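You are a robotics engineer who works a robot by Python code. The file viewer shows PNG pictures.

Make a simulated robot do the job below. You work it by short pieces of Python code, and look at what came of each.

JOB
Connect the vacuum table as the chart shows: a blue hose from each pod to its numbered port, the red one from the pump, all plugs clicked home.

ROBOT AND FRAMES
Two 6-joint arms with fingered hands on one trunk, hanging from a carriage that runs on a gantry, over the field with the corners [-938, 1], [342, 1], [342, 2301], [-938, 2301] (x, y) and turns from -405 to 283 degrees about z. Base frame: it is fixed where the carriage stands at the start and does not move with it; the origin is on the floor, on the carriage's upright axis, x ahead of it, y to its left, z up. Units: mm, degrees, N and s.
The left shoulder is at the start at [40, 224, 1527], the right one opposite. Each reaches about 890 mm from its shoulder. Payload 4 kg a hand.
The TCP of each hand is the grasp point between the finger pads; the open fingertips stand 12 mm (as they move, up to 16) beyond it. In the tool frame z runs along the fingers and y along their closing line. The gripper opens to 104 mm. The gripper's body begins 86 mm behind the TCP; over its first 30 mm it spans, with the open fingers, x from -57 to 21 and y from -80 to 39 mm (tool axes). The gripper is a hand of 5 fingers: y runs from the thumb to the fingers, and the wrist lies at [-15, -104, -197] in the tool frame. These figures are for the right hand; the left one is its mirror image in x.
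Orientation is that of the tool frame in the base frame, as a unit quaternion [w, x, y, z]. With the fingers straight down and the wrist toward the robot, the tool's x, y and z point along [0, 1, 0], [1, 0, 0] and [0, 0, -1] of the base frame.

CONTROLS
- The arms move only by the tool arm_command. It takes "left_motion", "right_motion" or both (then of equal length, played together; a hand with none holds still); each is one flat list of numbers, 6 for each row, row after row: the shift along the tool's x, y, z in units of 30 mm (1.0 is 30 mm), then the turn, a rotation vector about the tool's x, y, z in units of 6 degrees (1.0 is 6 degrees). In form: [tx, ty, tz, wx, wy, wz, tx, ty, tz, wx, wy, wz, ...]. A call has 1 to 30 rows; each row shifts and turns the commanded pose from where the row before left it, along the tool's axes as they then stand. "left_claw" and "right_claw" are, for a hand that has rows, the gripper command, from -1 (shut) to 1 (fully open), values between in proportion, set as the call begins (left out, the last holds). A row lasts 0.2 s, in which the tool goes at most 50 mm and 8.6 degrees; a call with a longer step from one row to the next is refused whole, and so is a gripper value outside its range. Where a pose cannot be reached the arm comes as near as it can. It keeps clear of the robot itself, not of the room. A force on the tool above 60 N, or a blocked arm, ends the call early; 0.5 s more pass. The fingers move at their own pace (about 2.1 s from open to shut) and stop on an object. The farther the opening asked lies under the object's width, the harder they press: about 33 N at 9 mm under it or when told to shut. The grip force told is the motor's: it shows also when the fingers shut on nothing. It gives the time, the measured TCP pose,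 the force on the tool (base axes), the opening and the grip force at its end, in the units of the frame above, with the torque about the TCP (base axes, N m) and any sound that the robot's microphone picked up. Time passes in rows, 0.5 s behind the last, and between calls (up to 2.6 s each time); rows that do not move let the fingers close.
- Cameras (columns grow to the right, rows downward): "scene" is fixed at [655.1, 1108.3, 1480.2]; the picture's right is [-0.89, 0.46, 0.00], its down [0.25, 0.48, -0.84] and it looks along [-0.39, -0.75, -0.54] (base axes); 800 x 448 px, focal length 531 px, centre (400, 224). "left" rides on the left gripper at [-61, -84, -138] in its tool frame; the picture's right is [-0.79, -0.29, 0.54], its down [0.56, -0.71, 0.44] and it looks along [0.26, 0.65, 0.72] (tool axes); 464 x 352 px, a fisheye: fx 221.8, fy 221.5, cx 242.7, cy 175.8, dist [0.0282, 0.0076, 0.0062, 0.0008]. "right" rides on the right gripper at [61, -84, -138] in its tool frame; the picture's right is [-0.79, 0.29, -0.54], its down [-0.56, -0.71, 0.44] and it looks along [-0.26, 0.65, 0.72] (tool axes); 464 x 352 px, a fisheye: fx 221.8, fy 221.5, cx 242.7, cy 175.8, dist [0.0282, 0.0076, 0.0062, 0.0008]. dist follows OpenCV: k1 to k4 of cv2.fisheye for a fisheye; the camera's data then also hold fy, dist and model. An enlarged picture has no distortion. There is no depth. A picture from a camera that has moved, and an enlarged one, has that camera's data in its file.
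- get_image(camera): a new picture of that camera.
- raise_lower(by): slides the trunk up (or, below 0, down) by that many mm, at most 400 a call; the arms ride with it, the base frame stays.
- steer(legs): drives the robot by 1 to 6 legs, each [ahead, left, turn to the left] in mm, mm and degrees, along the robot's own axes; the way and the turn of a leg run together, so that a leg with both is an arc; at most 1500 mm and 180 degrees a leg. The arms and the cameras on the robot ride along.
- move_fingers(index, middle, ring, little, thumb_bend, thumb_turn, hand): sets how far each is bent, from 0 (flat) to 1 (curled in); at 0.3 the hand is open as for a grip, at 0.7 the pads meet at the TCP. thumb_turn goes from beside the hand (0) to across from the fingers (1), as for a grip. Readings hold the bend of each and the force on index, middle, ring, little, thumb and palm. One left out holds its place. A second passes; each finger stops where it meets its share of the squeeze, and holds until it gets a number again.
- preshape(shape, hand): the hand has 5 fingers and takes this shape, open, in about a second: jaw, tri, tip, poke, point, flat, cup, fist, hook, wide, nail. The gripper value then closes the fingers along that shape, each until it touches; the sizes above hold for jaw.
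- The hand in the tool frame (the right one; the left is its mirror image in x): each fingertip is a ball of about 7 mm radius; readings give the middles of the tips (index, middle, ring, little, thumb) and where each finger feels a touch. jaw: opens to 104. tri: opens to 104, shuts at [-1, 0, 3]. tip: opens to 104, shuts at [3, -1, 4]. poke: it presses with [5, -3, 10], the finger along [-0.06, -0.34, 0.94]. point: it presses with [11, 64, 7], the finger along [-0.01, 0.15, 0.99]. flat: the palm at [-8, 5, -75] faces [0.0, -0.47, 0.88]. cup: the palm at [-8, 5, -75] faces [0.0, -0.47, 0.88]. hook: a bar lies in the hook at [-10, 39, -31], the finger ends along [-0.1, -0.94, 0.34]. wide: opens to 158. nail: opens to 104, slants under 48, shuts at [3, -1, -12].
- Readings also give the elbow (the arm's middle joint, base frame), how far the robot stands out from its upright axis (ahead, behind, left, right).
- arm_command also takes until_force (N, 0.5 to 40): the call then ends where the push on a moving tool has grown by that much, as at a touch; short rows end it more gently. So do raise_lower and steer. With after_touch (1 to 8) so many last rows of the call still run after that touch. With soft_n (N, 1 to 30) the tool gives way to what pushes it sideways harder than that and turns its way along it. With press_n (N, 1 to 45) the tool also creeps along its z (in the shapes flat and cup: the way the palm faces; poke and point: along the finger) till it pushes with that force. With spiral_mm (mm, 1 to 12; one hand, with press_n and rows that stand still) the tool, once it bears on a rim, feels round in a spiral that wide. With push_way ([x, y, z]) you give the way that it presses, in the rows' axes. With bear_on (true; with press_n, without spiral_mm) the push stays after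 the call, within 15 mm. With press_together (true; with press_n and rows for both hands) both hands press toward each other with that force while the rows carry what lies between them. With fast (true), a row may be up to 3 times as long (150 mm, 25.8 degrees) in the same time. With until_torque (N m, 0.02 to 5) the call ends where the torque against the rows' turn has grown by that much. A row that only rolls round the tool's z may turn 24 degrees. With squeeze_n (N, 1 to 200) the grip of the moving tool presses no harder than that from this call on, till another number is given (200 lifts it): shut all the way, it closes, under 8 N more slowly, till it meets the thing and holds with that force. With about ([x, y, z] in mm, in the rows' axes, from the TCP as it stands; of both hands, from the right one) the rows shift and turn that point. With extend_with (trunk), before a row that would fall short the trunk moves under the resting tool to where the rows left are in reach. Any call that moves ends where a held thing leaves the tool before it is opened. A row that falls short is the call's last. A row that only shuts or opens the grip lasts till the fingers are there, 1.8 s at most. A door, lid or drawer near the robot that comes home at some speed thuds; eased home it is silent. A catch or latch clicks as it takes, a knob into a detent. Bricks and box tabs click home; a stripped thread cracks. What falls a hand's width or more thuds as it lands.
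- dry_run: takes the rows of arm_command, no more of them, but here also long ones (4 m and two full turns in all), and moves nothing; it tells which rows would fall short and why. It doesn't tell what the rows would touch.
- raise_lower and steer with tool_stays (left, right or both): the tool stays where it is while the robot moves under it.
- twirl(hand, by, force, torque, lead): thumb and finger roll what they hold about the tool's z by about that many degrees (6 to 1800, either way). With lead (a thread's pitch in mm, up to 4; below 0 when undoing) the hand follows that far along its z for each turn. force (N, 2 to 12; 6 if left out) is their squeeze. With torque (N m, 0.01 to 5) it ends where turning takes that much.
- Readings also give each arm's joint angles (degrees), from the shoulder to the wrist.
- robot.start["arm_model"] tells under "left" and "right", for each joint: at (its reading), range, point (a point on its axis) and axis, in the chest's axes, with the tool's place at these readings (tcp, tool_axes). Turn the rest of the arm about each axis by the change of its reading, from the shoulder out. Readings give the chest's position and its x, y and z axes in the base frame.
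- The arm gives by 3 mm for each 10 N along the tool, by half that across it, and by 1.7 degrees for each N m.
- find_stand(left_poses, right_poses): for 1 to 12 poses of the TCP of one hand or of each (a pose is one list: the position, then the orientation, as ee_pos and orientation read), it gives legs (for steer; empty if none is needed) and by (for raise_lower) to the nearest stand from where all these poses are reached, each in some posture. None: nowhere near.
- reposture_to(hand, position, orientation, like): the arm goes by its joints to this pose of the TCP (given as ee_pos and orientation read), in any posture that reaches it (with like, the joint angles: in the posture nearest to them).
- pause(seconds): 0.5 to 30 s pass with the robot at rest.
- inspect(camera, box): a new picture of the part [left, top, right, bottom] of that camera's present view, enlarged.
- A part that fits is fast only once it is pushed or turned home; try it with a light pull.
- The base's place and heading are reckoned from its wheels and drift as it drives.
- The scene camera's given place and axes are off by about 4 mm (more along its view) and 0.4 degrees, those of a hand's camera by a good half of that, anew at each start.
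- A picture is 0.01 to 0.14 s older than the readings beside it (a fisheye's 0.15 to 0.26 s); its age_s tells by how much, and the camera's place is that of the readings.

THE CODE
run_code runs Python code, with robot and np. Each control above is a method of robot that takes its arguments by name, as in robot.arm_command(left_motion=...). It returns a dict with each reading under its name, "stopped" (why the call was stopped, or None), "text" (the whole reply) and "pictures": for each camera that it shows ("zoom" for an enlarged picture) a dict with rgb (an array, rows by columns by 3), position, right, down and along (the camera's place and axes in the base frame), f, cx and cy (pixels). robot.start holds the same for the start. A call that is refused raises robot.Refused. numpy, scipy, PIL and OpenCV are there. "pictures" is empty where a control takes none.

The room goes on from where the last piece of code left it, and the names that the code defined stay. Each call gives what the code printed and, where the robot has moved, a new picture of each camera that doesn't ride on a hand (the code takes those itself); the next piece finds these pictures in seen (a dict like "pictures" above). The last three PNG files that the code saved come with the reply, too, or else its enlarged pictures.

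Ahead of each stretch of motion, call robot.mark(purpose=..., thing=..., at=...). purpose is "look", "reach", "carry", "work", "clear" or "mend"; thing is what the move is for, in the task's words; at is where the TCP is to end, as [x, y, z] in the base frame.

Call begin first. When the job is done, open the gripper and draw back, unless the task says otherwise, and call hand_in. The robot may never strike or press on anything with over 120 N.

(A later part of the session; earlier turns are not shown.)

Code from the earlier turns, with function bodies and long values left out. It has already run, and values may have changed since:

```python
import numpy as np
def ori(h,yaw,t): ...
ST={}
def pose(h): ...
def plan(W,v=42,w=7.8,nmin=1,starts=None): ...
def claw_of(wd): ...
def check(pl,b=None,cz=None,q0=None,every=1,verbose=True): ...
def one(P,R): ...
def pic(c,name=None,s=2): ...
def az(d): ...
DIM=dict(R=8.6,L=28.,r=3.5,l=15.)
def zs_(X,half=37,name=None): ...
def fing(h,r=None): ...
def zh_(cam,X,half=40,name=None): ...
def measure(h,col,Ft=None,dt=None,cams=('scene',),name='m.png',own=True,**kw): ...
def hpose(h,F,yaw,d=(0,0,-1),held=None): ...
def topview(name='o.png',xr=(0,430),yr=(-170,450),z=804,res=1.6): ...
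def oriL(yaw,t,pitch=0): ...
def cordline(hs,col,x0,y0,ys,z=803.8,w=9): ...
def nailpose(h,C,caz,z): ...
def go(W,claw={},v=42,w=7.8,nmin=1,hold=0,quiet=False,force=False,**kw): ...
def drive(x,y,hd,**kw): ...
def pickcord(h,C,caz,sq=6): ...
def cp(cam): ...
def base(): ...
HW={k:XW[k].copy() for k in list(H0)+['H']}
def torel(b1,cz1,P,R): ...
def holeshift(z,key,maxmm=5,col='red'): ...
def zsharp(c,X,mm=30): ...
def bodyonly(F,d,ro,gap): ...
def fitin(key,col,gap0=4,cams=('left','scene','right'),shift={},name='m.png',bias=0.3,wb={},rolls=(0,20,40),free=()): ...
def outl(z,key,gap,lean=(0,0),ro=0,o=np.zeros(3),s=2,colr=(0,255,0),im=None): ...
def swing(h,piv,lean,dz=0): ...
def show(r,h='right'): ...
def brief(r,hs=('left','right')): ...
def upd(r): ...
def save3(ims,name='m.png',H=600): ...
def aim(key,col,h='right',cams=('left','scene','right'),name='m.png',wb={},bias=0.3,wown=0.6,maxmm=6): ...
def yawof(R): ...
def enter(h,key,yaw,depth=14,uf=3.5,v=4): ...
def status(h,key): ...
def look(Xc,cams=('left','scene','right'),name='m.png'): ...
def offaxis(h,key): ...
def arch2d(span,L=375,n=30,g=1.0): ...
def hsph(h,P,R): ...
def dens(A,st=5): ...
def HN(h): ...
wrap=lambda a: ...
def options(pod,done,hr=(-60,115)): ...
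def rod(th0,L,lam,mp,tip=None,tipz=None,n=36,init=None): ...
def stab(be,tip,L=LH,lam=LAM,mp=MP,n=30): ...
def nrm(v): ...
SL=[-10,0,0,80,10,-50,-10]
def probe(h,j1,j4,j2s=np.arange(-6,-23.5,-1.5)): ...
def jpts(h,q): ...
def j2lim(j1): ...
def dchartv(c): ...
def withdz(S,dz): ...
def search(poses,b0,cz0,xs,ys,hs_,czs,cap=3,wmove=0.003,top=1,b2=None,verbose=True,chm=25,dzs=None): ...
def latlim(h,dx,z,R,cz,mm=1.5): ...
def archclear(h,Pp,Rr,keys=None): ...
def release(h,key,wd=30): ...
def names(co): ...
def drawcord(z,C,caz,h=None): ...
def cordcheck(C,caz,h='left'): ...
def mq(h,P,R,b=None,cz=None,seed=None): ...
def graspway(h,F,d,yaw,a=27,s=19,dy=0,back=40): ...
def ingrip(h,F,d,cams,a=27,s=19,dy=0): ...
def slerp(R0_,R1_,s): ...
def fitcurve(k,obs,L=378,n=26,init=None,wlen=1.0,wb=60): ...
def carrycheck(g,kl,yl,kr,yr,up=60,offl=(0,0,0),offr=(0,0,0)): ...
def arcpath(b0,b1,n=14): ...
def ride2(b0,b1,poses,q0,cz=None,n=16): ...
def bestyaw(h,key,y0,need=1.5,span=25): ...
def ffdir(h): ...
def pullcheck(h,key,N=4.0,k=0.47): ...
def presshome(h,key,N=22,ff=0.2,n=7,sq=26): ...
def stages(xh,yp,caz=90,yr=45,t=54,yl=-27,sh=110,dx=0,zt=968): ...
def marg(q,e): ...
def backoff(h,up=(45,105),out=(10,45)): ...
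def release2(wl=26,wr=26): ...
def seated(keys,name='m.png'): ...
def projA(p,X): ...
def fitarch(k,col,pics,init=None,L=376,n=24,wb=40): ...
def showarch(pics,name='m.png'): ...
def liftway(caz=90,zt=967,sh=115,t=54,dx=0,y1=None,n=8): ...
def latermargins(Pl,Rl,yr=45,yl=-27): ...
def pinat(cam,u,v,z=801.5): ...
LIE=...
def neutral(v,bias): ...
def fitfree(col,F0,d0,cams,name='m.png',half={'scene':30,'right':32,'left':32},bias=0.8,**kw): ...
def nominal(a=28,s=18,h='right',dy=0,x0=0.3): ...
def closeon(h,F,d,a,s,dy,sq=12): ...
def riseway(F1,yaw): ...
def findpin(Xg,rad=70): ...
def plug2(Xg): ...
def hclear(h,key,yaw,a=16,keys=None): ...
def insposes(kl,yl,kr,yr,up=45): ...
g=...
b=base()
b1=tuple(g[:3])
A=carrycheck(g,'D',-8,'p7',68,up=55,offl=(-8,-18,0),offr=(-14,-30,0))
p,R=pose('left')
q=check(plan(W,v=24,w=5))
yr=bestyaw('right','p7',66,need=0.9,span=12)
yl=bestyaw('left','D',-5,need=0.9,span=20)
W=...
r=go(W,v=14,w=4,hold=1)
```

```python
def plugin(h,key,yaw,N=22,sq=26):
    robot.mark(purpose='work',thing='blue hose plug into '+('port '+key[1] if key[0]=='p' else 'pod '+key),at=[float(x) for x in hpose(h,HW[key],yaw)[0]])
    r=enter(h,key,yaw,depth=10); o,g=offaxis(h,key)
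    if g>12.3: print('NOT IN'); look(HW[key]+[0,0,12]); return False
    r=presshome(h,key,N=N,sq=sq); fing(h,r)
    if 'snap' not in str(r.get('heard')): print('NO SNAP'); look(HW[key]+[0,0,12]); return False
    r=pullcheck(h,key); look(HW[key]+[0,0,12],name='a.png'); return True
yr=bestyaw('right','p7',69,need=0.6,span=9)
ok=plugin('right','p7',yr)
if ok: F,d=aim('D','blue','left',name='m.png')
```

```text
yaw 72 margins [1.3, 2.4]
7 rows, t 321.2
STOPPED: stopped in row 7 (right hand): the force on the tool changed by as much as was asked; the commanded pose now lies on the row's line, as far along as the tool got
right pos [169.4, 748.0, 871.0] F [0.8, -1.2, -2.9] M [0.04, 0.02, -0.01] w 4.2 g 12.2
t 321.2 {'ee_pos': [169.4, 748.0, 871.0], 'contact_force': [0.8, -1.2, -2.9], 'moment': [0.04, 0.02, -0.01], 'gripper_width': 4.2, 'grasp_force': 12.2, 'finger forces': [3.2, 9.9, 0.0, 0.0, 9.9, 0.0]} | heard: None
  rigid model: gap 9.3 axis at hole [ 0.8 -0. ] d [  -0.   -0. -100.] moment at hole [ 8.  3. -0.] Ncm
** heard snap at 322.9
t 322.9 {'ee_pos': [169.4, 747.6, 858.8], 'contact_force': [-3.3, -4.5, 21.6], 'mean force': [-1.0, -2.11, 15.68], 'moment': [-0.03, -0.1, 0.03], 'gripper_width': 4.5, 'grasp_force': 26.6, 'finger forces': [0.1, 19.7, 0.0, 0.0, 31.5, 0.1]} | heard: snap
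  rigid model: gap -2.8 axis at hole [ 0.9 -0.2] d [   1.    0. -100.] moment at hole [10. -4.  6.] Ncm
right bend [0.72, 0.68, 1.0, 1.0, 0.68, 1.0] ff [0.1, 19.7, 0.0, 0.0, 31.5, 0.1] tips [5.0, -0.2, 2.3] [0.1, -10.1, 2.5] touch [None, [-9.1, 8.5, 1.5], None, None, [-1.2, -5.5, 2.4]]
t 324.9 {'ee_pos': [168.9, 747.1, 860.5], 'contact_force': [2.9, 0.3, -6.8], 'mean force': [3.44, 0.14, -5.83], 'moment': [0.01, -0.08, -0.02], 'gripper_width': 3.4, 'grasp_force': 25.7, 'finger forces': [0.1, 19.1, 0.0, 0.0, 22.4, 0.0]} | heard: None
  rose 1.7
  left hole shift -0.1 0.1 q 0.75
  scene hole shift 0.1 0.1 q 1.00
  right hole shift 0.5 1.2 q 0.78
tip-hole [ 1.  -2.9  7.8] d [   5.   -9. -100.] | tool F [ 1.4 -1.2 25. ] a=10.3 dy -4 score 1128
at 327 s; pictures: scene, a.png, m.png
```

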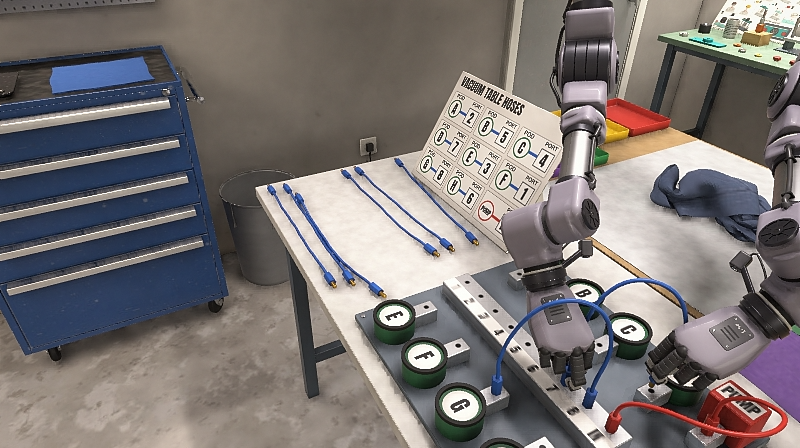

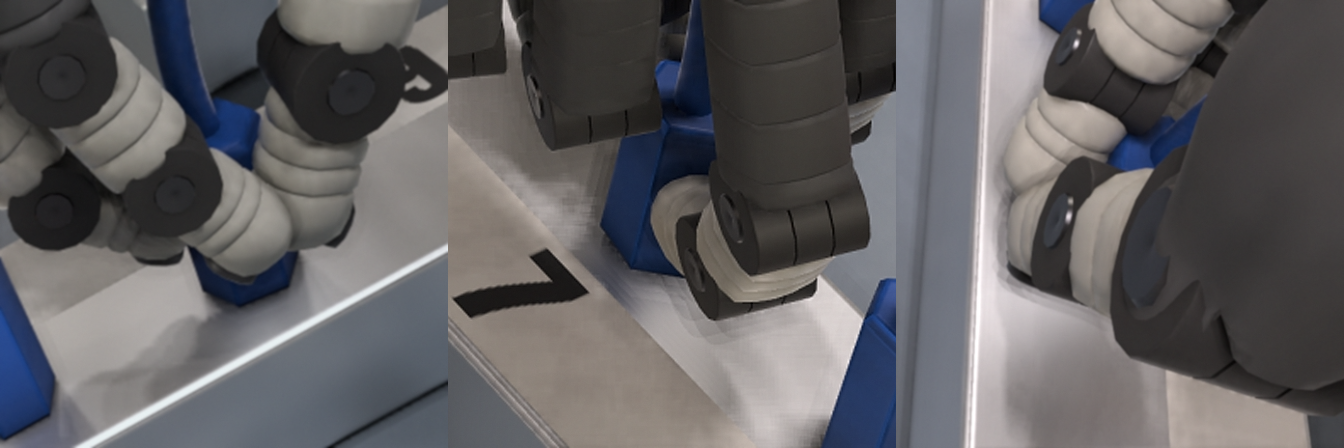

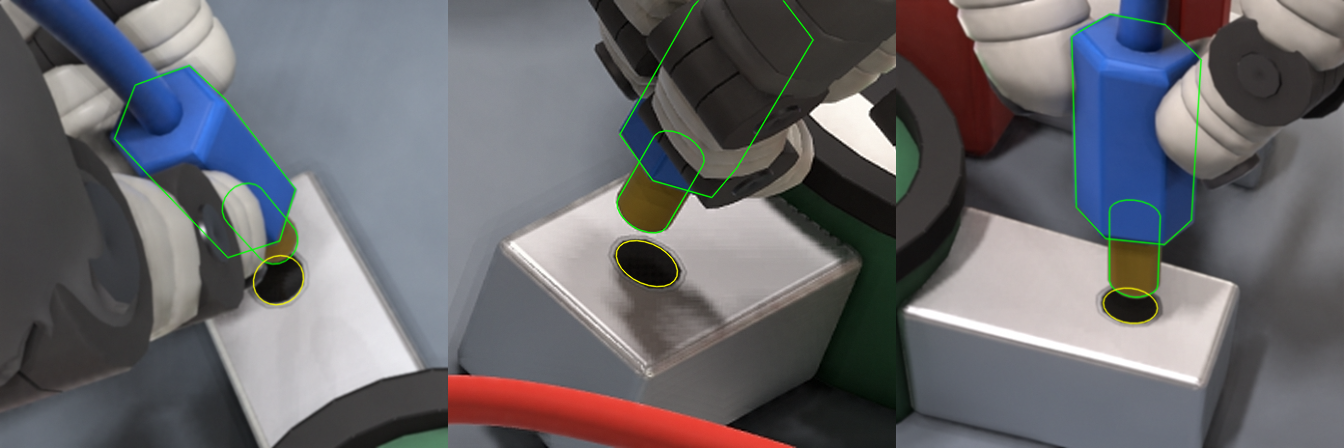

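```python
yl=bestyaw('left','D',-5,need=0.6,span=18)
ok=plugin('left','D',yl)
```

```text
yaw -14 margins [1.0, 2.4]
10 rows, t 329.9
STOPPED: stopped in row 10 (left hand): the force on the tool changed by as much as was asked; the commanded pose now lies on the row's line, as far along as the tool got
left pos [68.9, 820.0, 873.5] F [0.3, 0.2, -2.7] M [-0.05, -0.02, -0.01] w 7.9 g 10.2
t 329.9 {'ee_pos': [68.9, 820.0, 873.5], 'contact_force': [0.3, 0.2, -2.7], 'moment': [-0.05, -0.02, -0.01], 'gripper_width': 7.9, 'grasp_force': 10.2, 'finger forces': [5.9, 2.1, 0.0, 0.0, 6.9, 0.0]} | heard: None
  rigid model: gap 8.8 axis at hole [-2.9  0.8] d [  -0.   -0. -100.] moment at hole [-7. -2. -1.] Ncm
** heard snap at 331.6
t 331.6 {'ee_pos': [70.2, 820.7, 860.8], 'contact_force': [-8.8, -0.5, 18.6], 'mean force': [-3.97, 0.42, 15.72], 'moment': [-0.04, -0.02, 0.05], 'gripper_width': 5.9, 'grasp_force': 26.2, 'finger forces': [16.6, 0.0, 0.1, 0.0, 27.1, 0.1]} | heard: snap
  rigid model: gap -3.9 axis at hole [-1.4  1.5] d [  -0.   -0. -100.] moment at hole [  6. -22.   9.] Ncm
left bend [0.64, 0.74, 1.0, 1.0, 0.68, 1.0] ff [16.6, 0.0, 0.1, 0.0, 27.1, 0.1] tips [-6.7, 15.0, 4.7] [0.0, -8.3, 1.3] touch [[-5.2, 10.9, 3.6], None, None, None, [-0.6, -3.5, 2.5]]
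t 332.6 {'ee_pos': [69.1, 819.5, 863.6], 'contact_force': [-1.7, 3.3, -3.6], 'mean force': [-2.16, 2.63, -3.74], 'moment': [-0.01, 0.02, 0.04], 'gripper_width': 4.3, 'grasp_force': 26.2, 'finger forces': [14.9, 0.0, 0.1, 0.0, 23.8, 0.0]} | heard: None
  rose 2.8
at 333 s; pictures: scene, a.png
```

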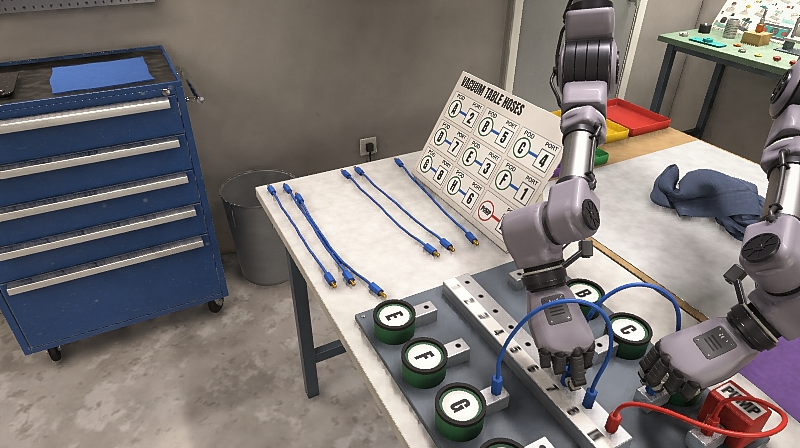

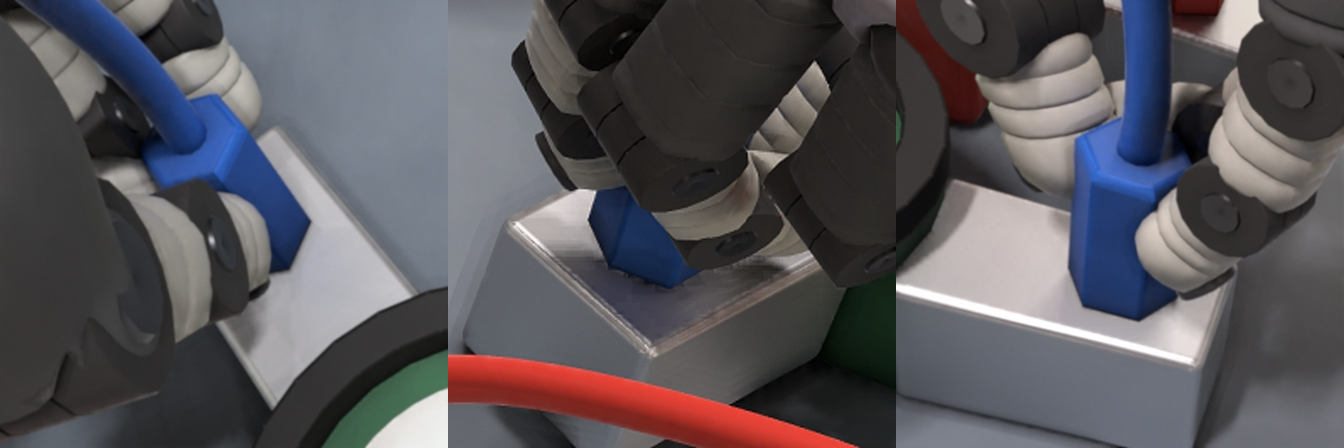

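```python
DONE=['P','G','D']
def stages(xh,yp,pyaw=-8,lyaw=0,yr=52,t=54,yl=-22,sh=110,dx=30,zt=967):
    Z=np.array([0,0,1.]); T={}; T['pick']=('left',*nailpose('left',[xh,yp,0],90+pyaw,795)); C=np.array([xh+dx,yp-sh,0.])
    T['lift']=('left',C+Z*zt,oriL(lyaw,t)); u=az(lyaw+73)
    T['rg']=('right',*hpose('right',C-u*160+Z*814,yr,-az(88)*0.41-Z*0.91,held=nominal(29,19,'right',-5)))
    T['rh']=('right',*hpose('right',C-u*158+Z*1016,yr-20,-Z,held=nominal(22,20,'right',-5)))
    T['lg']=('left',*hpose('left',C+u*18+Z*815,yl,u*0.13-Z,held=nominal(24,20,'left',-4)))
    return T
for sh,dx,py in ((90,40,-12),(90,70,-12),(70,70,-12),(90,70,0)):
    STG=stages(175,152,pyaw=py,sh=sh,dx=dx); print(sh,dx,py)
    g=search(list(STG.values()),base(),1521,np.arange(-400,-100,15),np.arange(3,130,12),np.arange(-24,12,3),np.arange(1461,1602,20),cap=3,wmove=0.0003,top=2,verbose=False,chm=18)
```

```text
90 40 -12
stand [-265.    3.    0. 1541.] margins [1.3 5.2 2.  3.  3. ] chart 27 arch 484
stand [-280.    3.    0. 1541.] margins [0.9 5.4 3.1 3.4 4. ] chart 30 arch 484
90 70 -12
stand [-250.    3.    0. 1541.] margins [0.9 7.5 3.1 3.4 4. ] chart 24 arch 477
stand [-235.    3.    0. 1541.] margins [0.7 7.3 2.  3.  3. ] chart 23 arch 477
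70 70 -12
stand [-235.   27.   -3. 1541.] margins [0.1 7.5 1.5 0.5 4. ] chart 19 arch 459
stand [-250.   15.    0. 1541.] margins [0.1 8.1 2.9 1.9 4.7] chart 24 arch 458
90 70 0
stand [-250.    3.    3. 1541.] margins [-1.1  5.1  4.6  6.8  3.2] chart 11 arch 476
stand [-235.    3.    3. 1541.] margins [-1.2  4.9  3.3  6.5  1.7] chart 10 arch 477
at 333 s; pictures: none, as the robot has not moved
```

```python
def travelcheck(b1,cz1,TLw,TRw,upL=(20,75),upR=(20,75),outL=(10,45),outR=(10,45),dz=0,midL=[],midR=[]):
    """dz: trunk rise that comes first"""
    b=base(); cz=ST['chest position'][2]
    TL=torel(b1,cz1,*TLw); TR=torel(b1,cz1,*TRw)
    W={'left':backoff('left',upL,outL)+midL+[TL],'right':backoff('right',upR,outR)+midR+[TR]}; pl=plan(W,v=28,w=6)
    pl={h:(P+[0,0,dz],R) for h,(P,R) in pl.items()}; q=check(pl,cz=cz+dz)
    for h in pl: print(h,pl[h][0][-1],[archclear(h,pl[h][0][i:i+1],pl[h][1][i:i+1])[:2] for i in range(len(pl[h][0]))])
    ride2(b,b1,{h:(pl[h][0][-1],pl[h][1][-1]) for h in pl},q,cz=cz+dz); return W
b1=(-275,5,0); cz1=1546; STG=stages(175,152,pyaw=-12,sh=90,dx=45)
TLw=(STG['pick'][1]+[-10,10,150],oriL(-12,8)); TRw=(np.array([225,-150,945.]),ori('right',45,20))
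W=travelcheck(b1,cz1,TLw,TRw,dz=25)
```

```text
left ikerr 0.0 chart (299, 'elbow', 12) qend [ -5.  -9.   0.  91.   8. -52. -16.] maxdq 6.0 j2min -10.0 j6 -68.0 -52.0
right ikerr 0.0 chart (90, 'wrist', 7) qend [ 20.   2.   0.  63.  43. -72. -48.] maxdq 4.0 j2min -10.0 j6 -72.0 -43.0
arms (47, 'index', 'index', 0)
left [-40.1 876.6 944.1] [(-1, 'D'), (-2, 'D'), (3, 'D'), (15, 'D'), (29, 'D'), (35, 'D'), (37, 'D'), (37, 'P'), (39, 'P'), (43, 'P'), (52, 'P'), (63, 'P'), (68, 'P')]
right [201.5 665.9 944.1] [(0, 'D'), (0, 'D'), (0, 'D'), (-3, 'G'), (-10, 'G'), (-11, 'G'), (-2, 'G'), (-8, 'G'), (-10, 'G'), (0, 'G'), (10, 'G'), (17, 'G'), (21, 'G')]
left chart 52 arches (19, 'D', 'hand') path [[-40, 877], [56, 714], [124, 538], [161, 354], [167, 165]]
right chart 105 arches (21, 'G', 'hand') path [[201, 666], [259, 466], [282, 260], [271, 53], [225, -150]]
base min y 5 max x -241
at 333 s; pictures: none, as the robot has not moved
```

```python
p,R=pose('right')
W=travelcheck(b1,cz1,TLw,(np.array([200,-165,940.]),ori('right',42,20)),dz=25,upR=(2,6),outR=(14,32),midR=[(p+[30,-55,22],R)])
```

```text
left ikerr 0.0 chart (299, 'elbow', 12) qend [ -5.  -9.   0.  91.   8. -52. -16.] maxdq 6.0 j2min -10.0 j6 -68.0 -52.0
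right ikerr 0.0 chart (83, 'wrist', 9) qend [ 14.   4.   0.  71.  44. -71. -45.] maxdq 6.0 j2min -10.0 j6 -71.0 -43.0
arms (47, 'index', 'index', 0)
left [-40.1 876.6 944.1] [(-1, 'D'), (-2, 'D'), (3, 'D'), (15, 'D'), (29, 'D'), (35, 'D'), (37, 'D'), (37, 'P'), (39, 'P'), (43, 'P'), (52, 'P'), (63, 'P'), (68, 'P')]
right [191.2 638.6 939.1] [(0, 'D'), (0, 'D'), (1, 'D'), (-5, 'G'), (-11, 'G'), (-3, 'G'), (11, 'G'), (22, 'G'), (32, 'G'), (39, 'G'), (46, 'G'), (50, 'G'), (52, 'G')]
left chart 52 arches (19, 'D', 'hand') path [[-40, 877], [56, 714], [124, 538], [161, 354], [167, 165]]
right chart 85 arches (52, 'G', 'hand') path [[191, 639], [244, 441], [264, 238], [249, 34], [200, -165]]
base min y 5 max x -241
at 333 s; pictures: none, as the robot has not moved
```

```python
p,R=pose('right'); o=nrm(np.r_[-R[:2,0],0]); th=nrm(np.r_[-R[:2,1],0])
TL=torel(b1,cz1,*TLw); TR=torel(b1,cz1,np.array([200,-165,945.]),ori('right',42,20))
def WW():
    p,R=pose('right')
    return {'left':backoff('left',(30,70),(12,45))+[TL],'right':[(p+[0,0,14]+o*11+th*2,R),(p+[0,0,22]+o*25+th*12,R),(p+[0,0,32]+o*34+th*55,R),TR]}
W=WW(); pl=plan(W,v=24,w=6); q=check(pl)
for h in pl: print(h,pl[h][0][-1],[archclear(h,pl[h][0][i:i+1],pl[h][1][i:i+1])[:2] for i in range(len(pl[h][0]))])
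robot.mark(purpose='clear',thing='blue hose in pod D and port 7',at=[float(x) for x in TR[0]])
r=release2(28,26); assert r['left_gripper_width']>18 and r['right_gripper_width']>18
r=go(WW(),claw={'right':claw_of(38)},v=24,w=6)
a=pic('left','l.png'); a=pic('right','r.png')
```

```text
left ikerr 0.0 chart (291, 'elbow', 13) qend [ -5.  -9.   0.  91.   8. -52. -16.] maxdq 6.0 j2min -10.0 j6 -67.0 -52.0
right ikerr 0.0 chart (50, 'wrist', 9) qend [ 14.   4.   0.  72.  44. -72. -45.] maxdq 4.0 j2min -10.0 j6 -72.0 -43.0
arms (47, 'index', 'index', 0)
left [-40.1 876.6 919.1] [(-2, 'D'), (-3, 'D'), (-1, 'D'), (8, 'D'), (20, 'D'), (33, 'D'), (31, 'P'), (22, 'P'), (20, 'P'), (22, 'P'), (30, 'P'), (40, 'P'), (51, 'P'), (57, 'P')]
right [191.2 638.6 919.1] [(-3, 'D'), (-2, 'D'), (-1, 'D'), (-3, 'D'), (0, 'D'), (0, 'D'), (7, 'D'), (18, 'D'), (30, 'D'), (41, 'D'), (47, 'G'), (49, 'G'), (51, 'G'), (51, 'G')]
left pos [69.2, 819.4, 863.6] F [0.0, -0.2, 0.4] M [0.0, -0.01, -0.01] w 27.2 g 0.0
right pos [169.7, 747.3, 861.7] F [0.8, -0.2, 0.6] M [0.01, 0.0, 0.0] w 27.7 g 0.1
13 rows, t 338.2
left pos [-38.1, 877.5, 920.2] F [-0.9, -0.7, 0.8] M [-0.05, 0.0, 0.0] w 27.2 g 0.2
right pos [190.1, 639.0, 918.5] F [0.2, 0.4, -0.4] M [0.01, 0.05, 0.0] w 38.5 g 0.0
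at 338 s; pictures: scene, l.png, r.png
```

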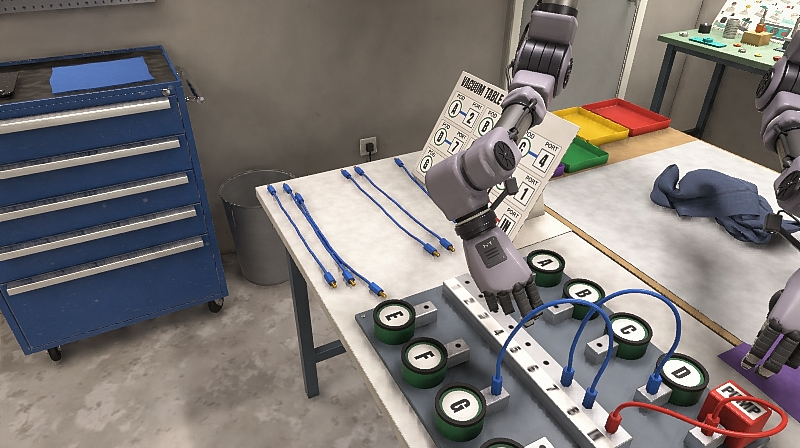

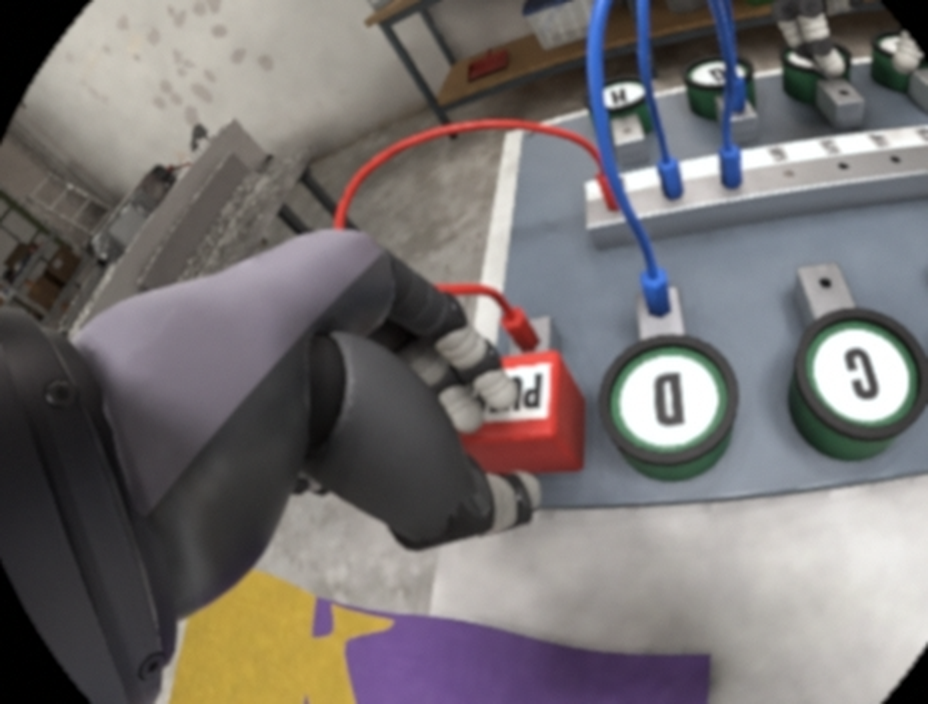

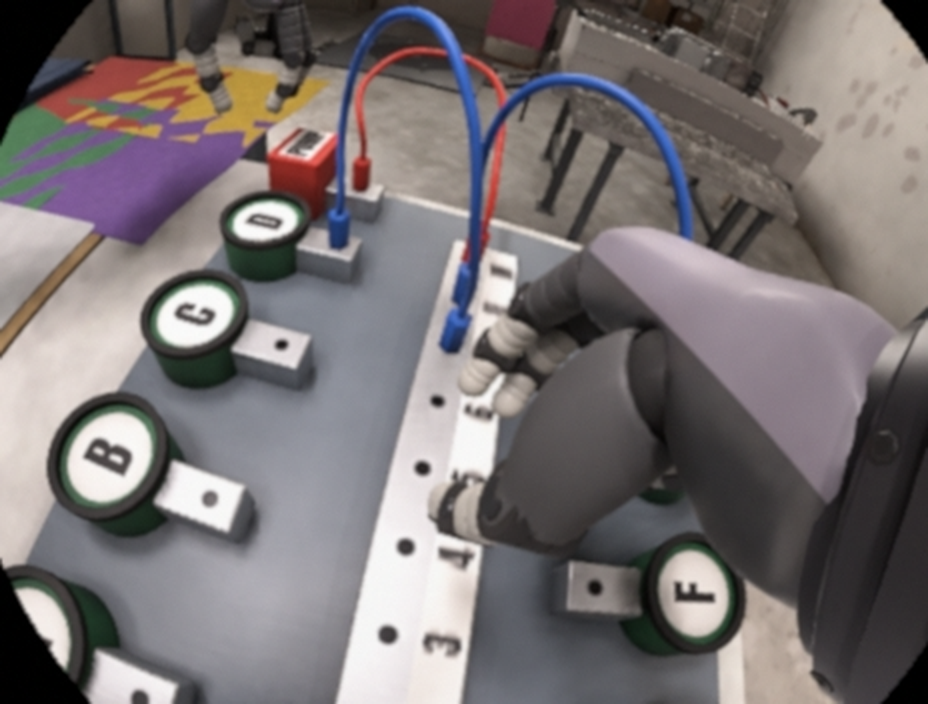

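```python
pics=[cp(c) for c in('scene','left','right')]; X=fitarch('D','blue',pics); X=fitarch('G','blue',pics); showarch(pics,'a.png')
seated(['D','p7','p8','G'])
hs=topview('o.png')
for x0 in (175,134): 
    c1=cordline(hs,'blue',x0,150,np.arange(150,290,30)); c2=cordline(hs,'blue',x0,150,np.arange(150,-80,-30)); print(c2[::-1,0],c1[1:,0])
```

```text
D cost 15 top [ 115.  782. 1023.] mid [ 115.  782. 1023.]
G cost 39 top [ 211.  754. 1021.] mid [ 211.  754. 1021.]
[185.3 186.1 186.1 183.3 181.5 179.3 179.  178.4] [177.5 175.1 171.4 165.2]
[145.6 146.5 146.1 142.8 140.6 137.5 136.3 134.5] [132.7 129.4 126.  120.5]
at 338 s; pictures: a.png, m.png, o.png
```

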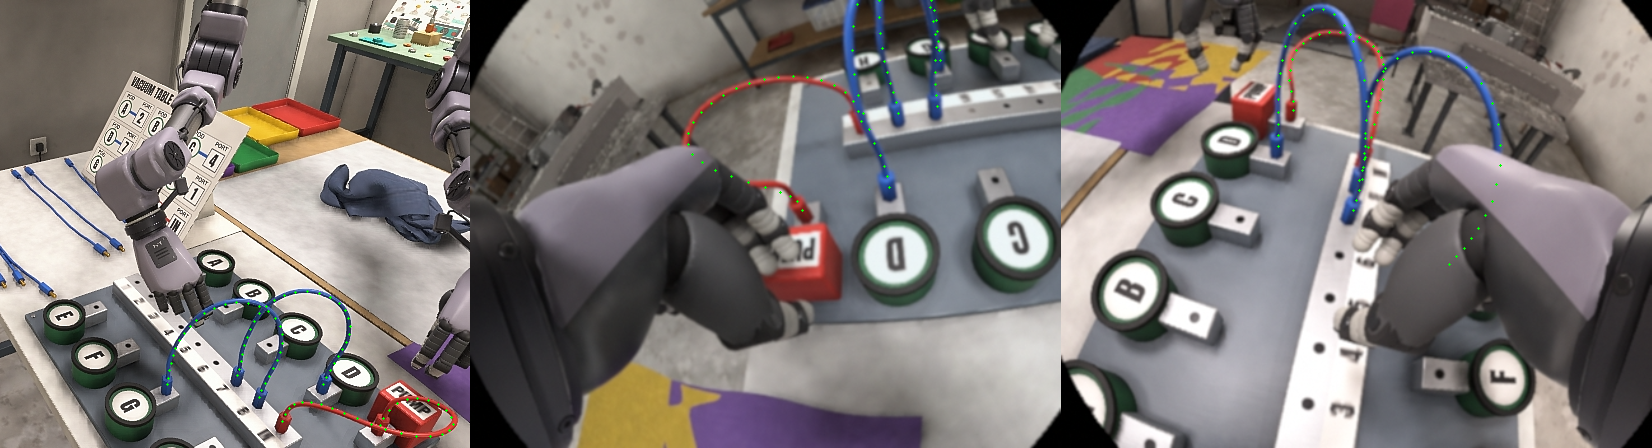

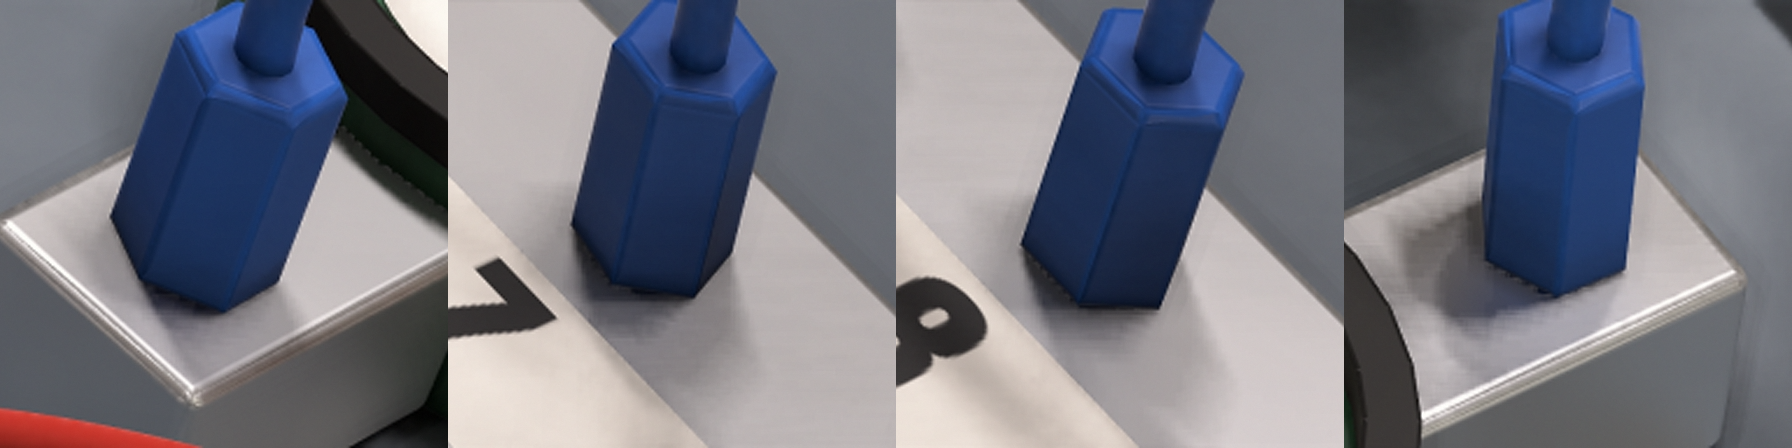

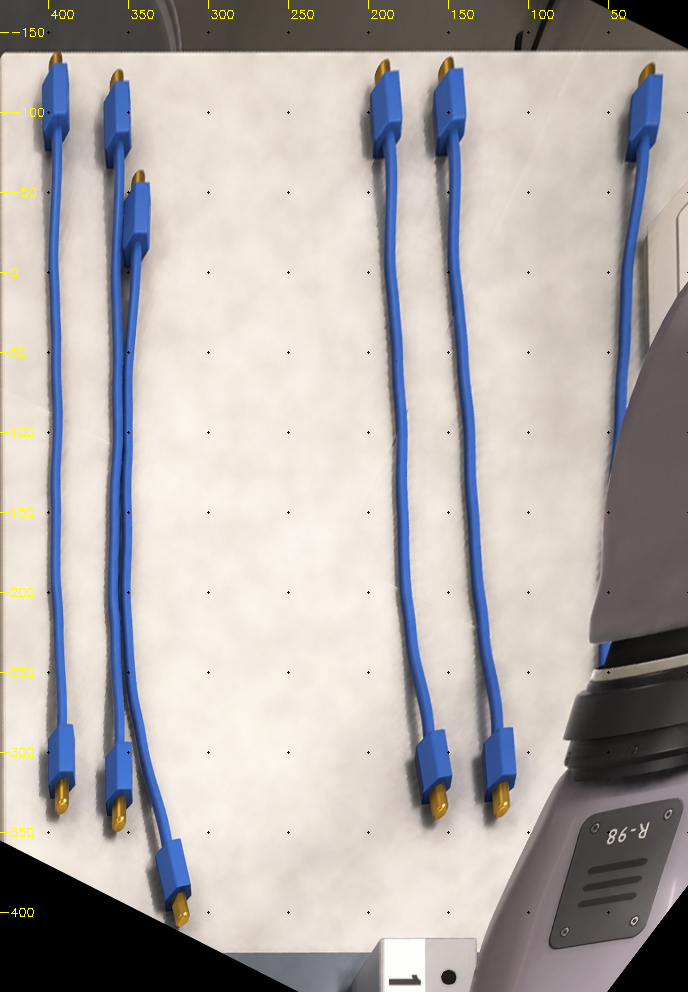

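```python
x=fitin('D','blue',gap0=1,cams=('scene','left','right'),free=('left','right'),name='a.png',bias=0.8)
x=fitin('p7','blue',gap0=1,cams=('scene','left'),free=('left',),name='m.png',bias=0.8)
ims=[]
for c in ('left','right'):
    z=zh_(c,HW['p7']+[0,0,8],14); ims.append(z['rgb'])
save3(ims,'b.png',600)
```

```text
D gap 1.3, rear leans x 0.4 y -0.3 deg, roll 58 shifts [-1.7 -0.  -2.3  0.5] score 1441
p7 gap 0.1, rear leans x 0.9 y -0.6 deg, roll -18 shifts [-2.7 -0.5] score 1037
at 338 s; pictures: a.png, m.png, b.png
```

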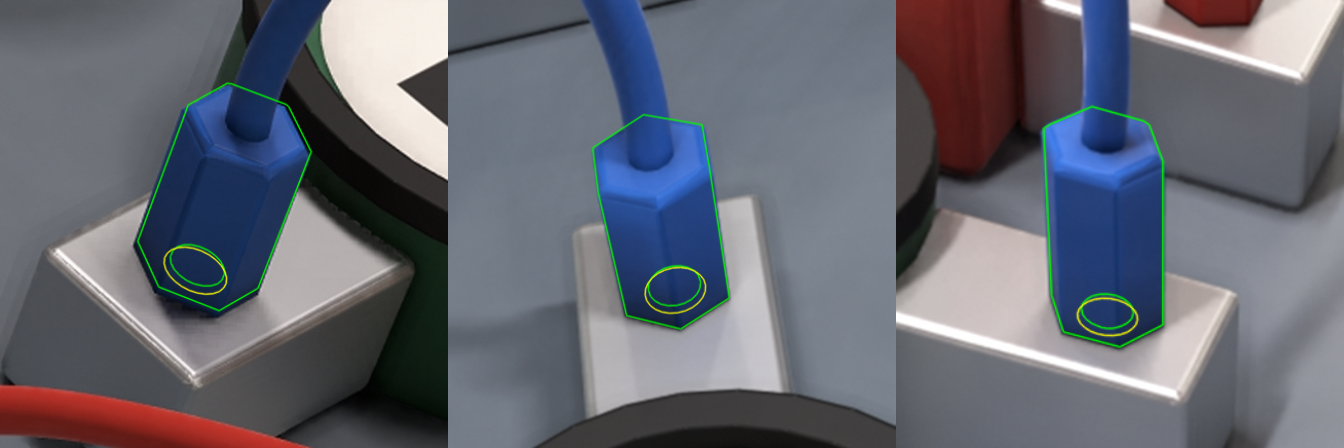

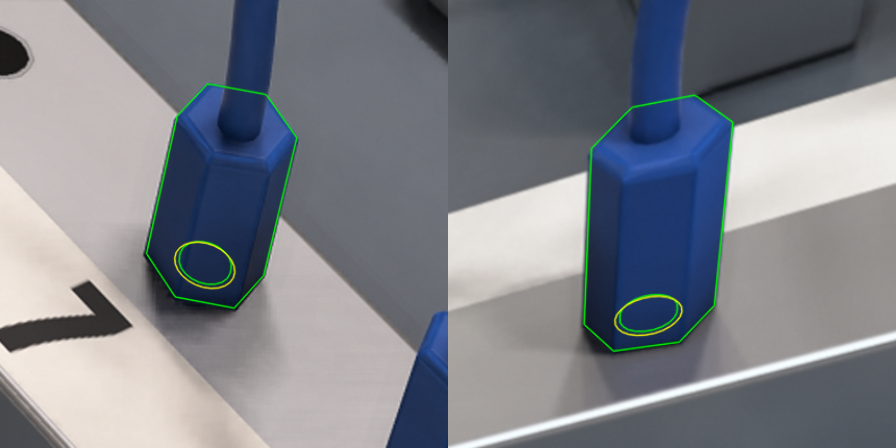

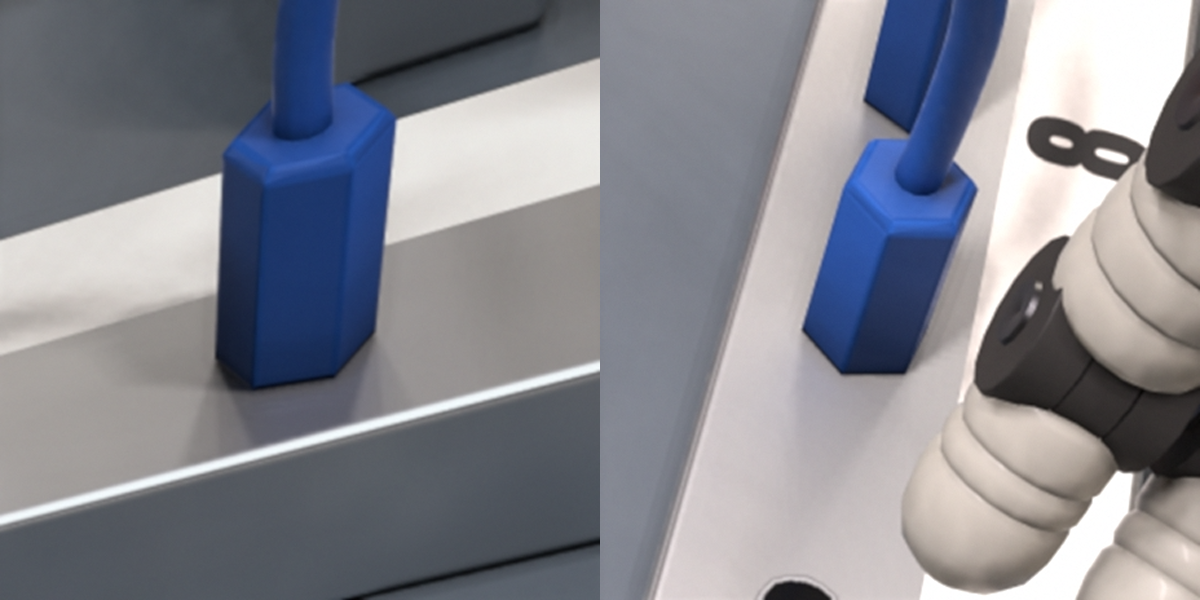

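```python
def tohose(b1,cz1,C,caz,thing,off=0.,first='raise'):
    Ph,Rh=nailpose('left',C+[off,0,0],caz,826)
    robot.mark(purpose='reach',thing=thing,at=[float(x) for x in Ph-[0,0,31]])
    dz=float(cz1-ST['chest position'][2])
    if dz>8: r=upd(robot.raise_lower(by=dz))
    r=drive(*b1)
    r=upd(robot.preshape(shape='nail',hand='left'))
    if dz<-8: r=upd(robot.raise_lower(by=dz))
    W={'left':[(Ph+[0,2,28],Rh),(Ph,Rh)]}; check(plan(W))
    r=go(W,claw={'left':claw_of(16)},v=20,w=5,hold=2); fing('left',r)
q={h:np.array(ST[h+'_joint angles']) for h in('left','right')}
ride2(base(),b1,{h:(pose(h)[0]+[0,0,25],pose(h)[1]) for h in q},q,cz=1546)
C=np.array([178.4,152,803.3]); tohose(b1,1546,C,79,'blue hose for pod H and port 6')
cordcheck(C,91)
```

```text
left chart 53 arches (17, 'D', 'hand') path [[-38, 878], [58, 715], [126, 539], [163, 353], [169, 165]]
right chart 83 arches (57, 'G', 'hand') path [[190, 639], [243, 442], [263, 238], [248, 35], [199, -164]]
base min y 5 max x -241
left pos [165.5, 161.9, 946.8] F [-0.4, -0.6, -0.2] M [0.0, -0.01, -0.05] w 27.2 g 0.0
right pos [192.0, -166.7, 944.7] F [-0.7, 0.0, -0.7] M [0.03, 0.02, 0.02] w 38.5 g 0.0
t 342.2 base [-280.8, 7.1, -0.5] [-280.7, 6.9, 1545.3]
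left ikerr 0.0 chart (29, 'elbow', 4) qend [  6. -10.   0.  52.  -7. -22.  -7.] maxdq 14.0 j2min -11.0 j6 -53.0 -22.0
10 rows, t 345.7
left pos [179.3, 156.6, 824.9] F [-0.5, -0.7, 0.0] M [0.0, 0.0, -0.01] w 15.2 g 0.0
left bend [0.75, 0.94, 0.96, 0.97, 0.5, 1.0] ff [0.0, 0.0, 0.0, 0.0, 0.1, 0.0] tips [-7.4, 9.8, -14.0] [-0.7, -13.9, -13.8] touch None
cord by hand camera [177.3 177.3 177.8 178.  178. ] width [6.5 6.9 6.6 6.4 6.4] at pinch x 177.0 az 93 | tips middle [176.6 153.  838.8]
at 346 s; pictures: scene, m.png
```

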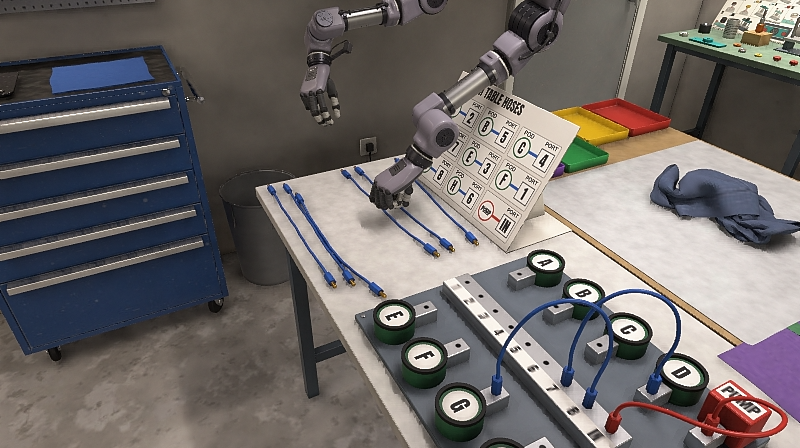

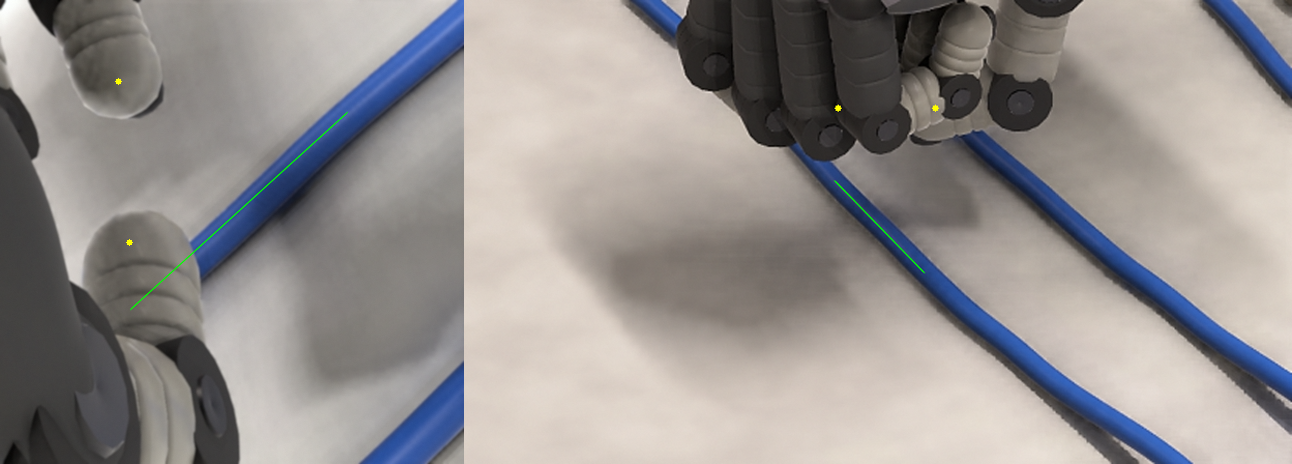

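```python
C=np.array([177.6,153,803.3]); pickcord('left',C,79,sq=6); del LIE[6]
zl=zh_('left',C,30); save3([zl['rgb'],zs_(C+[0,0,10],25)['rgb']],'m.png',464)
def latermargins(Pl,Rl,yr=52,yl=-22):
    y0=yawof(Rl); u=az(y0+72); Z=np.array([0,0,1.]); C=np.r_[Pl[:2],0]
    m={'lift':mq('left',Pl,Rl)}
    m['rg']=mq('right',*hpose('right',C-u*160+Z*814,yr,-az(88)*0.41-Z*0.91,held=nominal(29,19,'right',-5)))
    m['rh']=mq('right',*hpose('right',C-u*158+Z*1016,yr-20,-Z,held=nominal(22,20,'right',-5)))
    m['lg']=mq('left',*hpose('left',C+u*18+Z*815,yl,u*0.13-Z,held=nominal(24,20,'left',-4)),seed=SL)
    print(Pl,'far',(C-u*160)[:2],m)
for sh,dx,y1 in ((85,45,0),(95,45,0),(90,55,4),(90,35,4)):
    WL=liftway(90,sh=sh,dx=dx,y1=y1); latermargins(*WL[-1])
```

```text
5 rows, t 348.1
STOPPED: stopped in row 5 (left hand): the force on the tool changed by as much as was asked; the commanded pose now lies on the row's line, as far along as the tool got
left pos [180.2, 155.7, 795.2] F [-0.4, 0.5, 0.9] M [0.0, -0.02, 0.01] w 16.1 g 0.1
left pos [179.9, 156.0, 795.0] F [0.1, 0.4, 3.0] M [-0.02, 0.02, -0.01] w 0.0 g 5.9
left bend [0.76, 0.95, 0.97, 0.98, 0.53, 1.0] ff [0.4, 0.1, 0.0, 0.0, 2.1, 0.0] tips [-6.6, 5.1, -11.6] [0.2, -9.2, -12.4] touch [[-6.5, 4.1, -4.2], None, None, None, [-5.2, -5.1, -4.3]]
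[224.9  71.  967. ] far [175.5 -81.2] {'lift': 8.8, 'rg': -2.4, 'rh': 2.1, 'lg': 3.7}
[224.9  61.  967. ] far [175.5 -91.2] {'lift': 7.5, 'rg': -1.4, 'rh': 3.8, 'lg': 3.4}
[234.9  66.  967. ] far [196.2 -89.2] {'lift': 7.0, 'rg': -13.7, 'rh': 4.0, 'lg': 1.6}
[214.9  66.  967. ] far [176.2 -89.2] {'lift': 6.7, 'rg': -2.0, 'rh': 3.5, 'lg': 4.6}
at 350 s; pictures: scene, m.png
```

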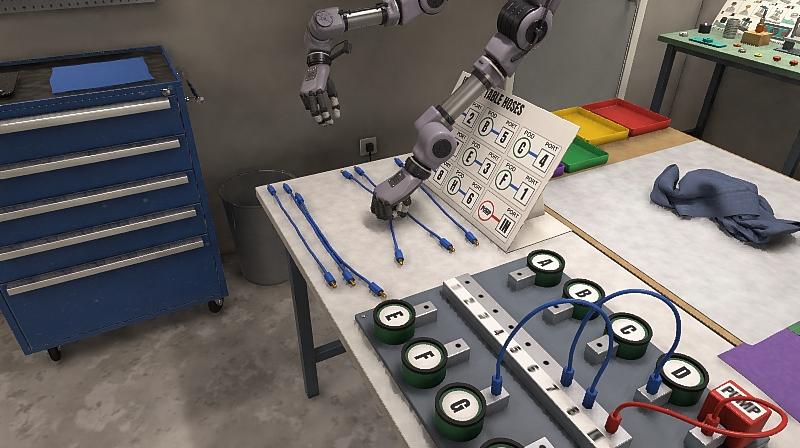

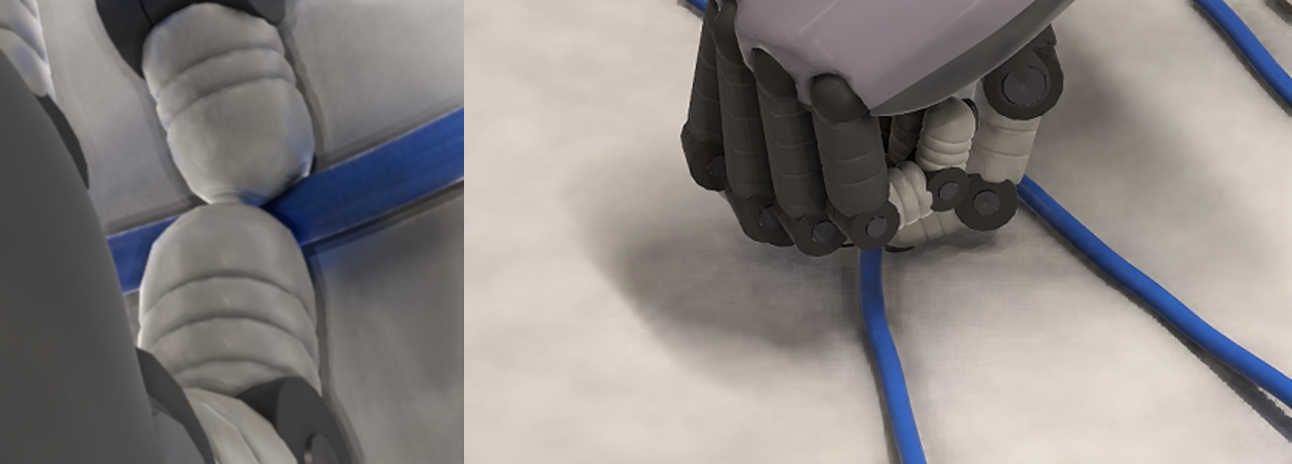

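```python
WL=liftway(90,zt=990,sh=92,dx=48,y1=3); pl=plan({'left':WL},v=18,w=5); check(pl); check({'left':one(WL[-1][0]-[0,0,25],WL[-1][1])},cz=1520,q0={'left':[5,-5,0,80,54,-53,-8]})
robot.mark(purpose='carry',thing='blue hose for pod H and port 6',at=[float(x) for x in WL[-1][0]-[0,0,25]])
r=go({'left':WL},v=18,w=5); r=upd(robot.raise_lower(by=-25)); brief(r); print(r['chest position'])
a=pic('right','r.png')
```

```text
left ikerr 0.0 chart (29, 'elbow', 2) qend [  4.  -5.   0.  80.  51. -46.  -3.] maxdq 8.0 j2min -10.0 j6 -47.0 -11.0
left ikerr 0.0 chart (40, 'elbow', 0) qend [  4.  -5.   0.  81.  51. -46.  -3.] maxdq 0 j2min -5.0 j6 -46.0 -46.0
15 rows, t 353.4
left pos [227.9, 62.4, 989.0] F [-0.5, 0.5, -0.6] M [0.03, -0.02, 0.02] w 0.0 g 5.8
left pos [228.9, 63.5, 964.2] F [-0.2, -0.4, -0.8] M [0.01, 0.0, -0.02] w 0.0 g 6.2
right pos [192.7, -166.5, 921.0] F [-0.3, 0.1, -0.3] M [-0.02, 0.01, -0.01] w 38.5 g 0.1
[-281.7, 6.3, 1523.8]
at 355 s; pictures: scene, r.png
```

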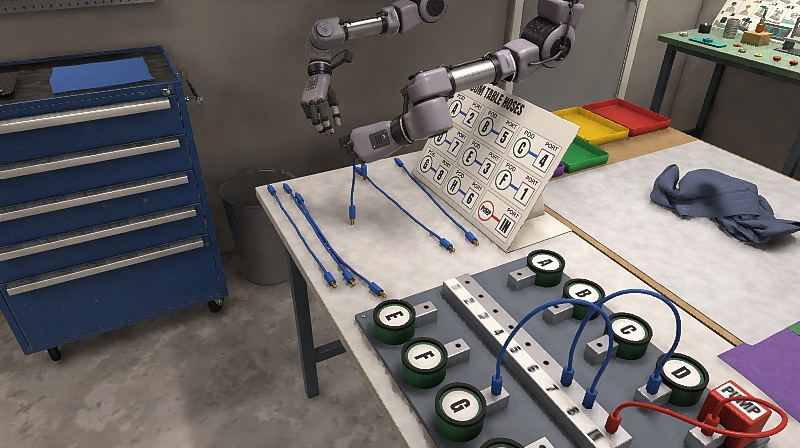

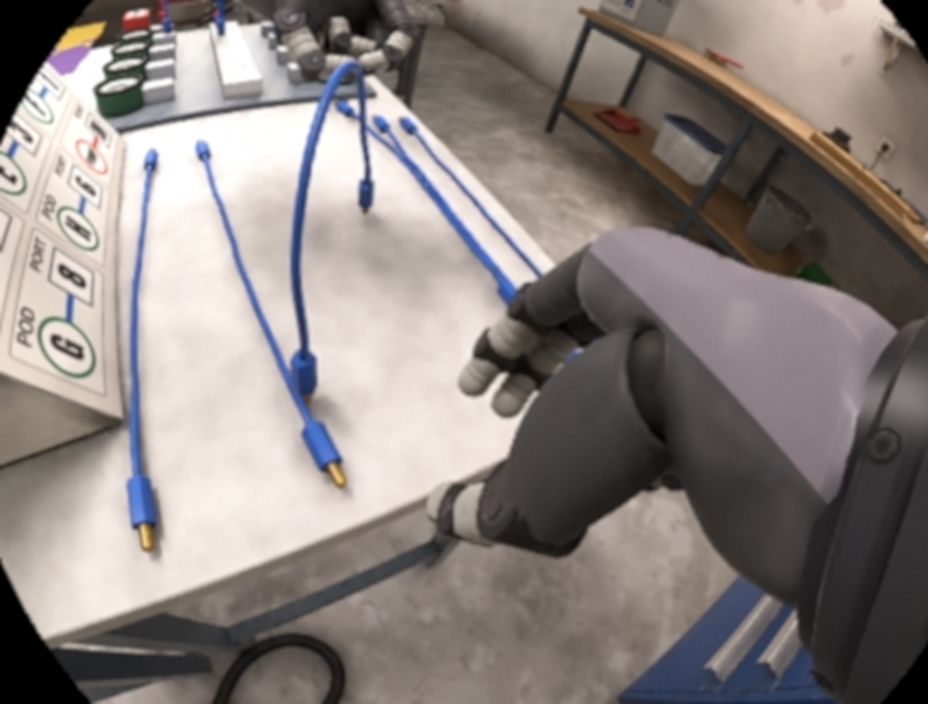

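```python
ODO=np.array([-1.,0,0]); T0=pinat('right',308,399); print(T0)
Fr,dr_,ro=fitfree('blue',T0+[1,4,14],[-0.1,-0.25,-0.96],('left','right'),bias=0.8,wp=3,half={'left':20,'right':24})
for a_ in (22,26,30): print(a_,{y:mq('right',*hpose('right',Fr,y,dr_,held=nominal(a_,19,'right',-5))) for y in (20,28,36,44,52,60)})
```

```text
[152.2 -55.  801.5]
F [152.7 -53.9 814.9] d [  -4.   -6. -100.] tip [152.1 -54.7 799.8] roll 9 score 897
22 {20: -0.6, 28: 1.1, 36: 2.5, 44: 4.0, 52: 5.6, 60: 1.5}
26 {20: 1.3, 28: 2.9, 36: 4.3, 44: 5.9, 52: 3.0, 60: -8.4}
30 {20: 3.2, 28: 4.6, 36: 6.2, 44: 4.3, 52: -5.3, 60: -18.4}
at 355 s; pictures: m.png
```

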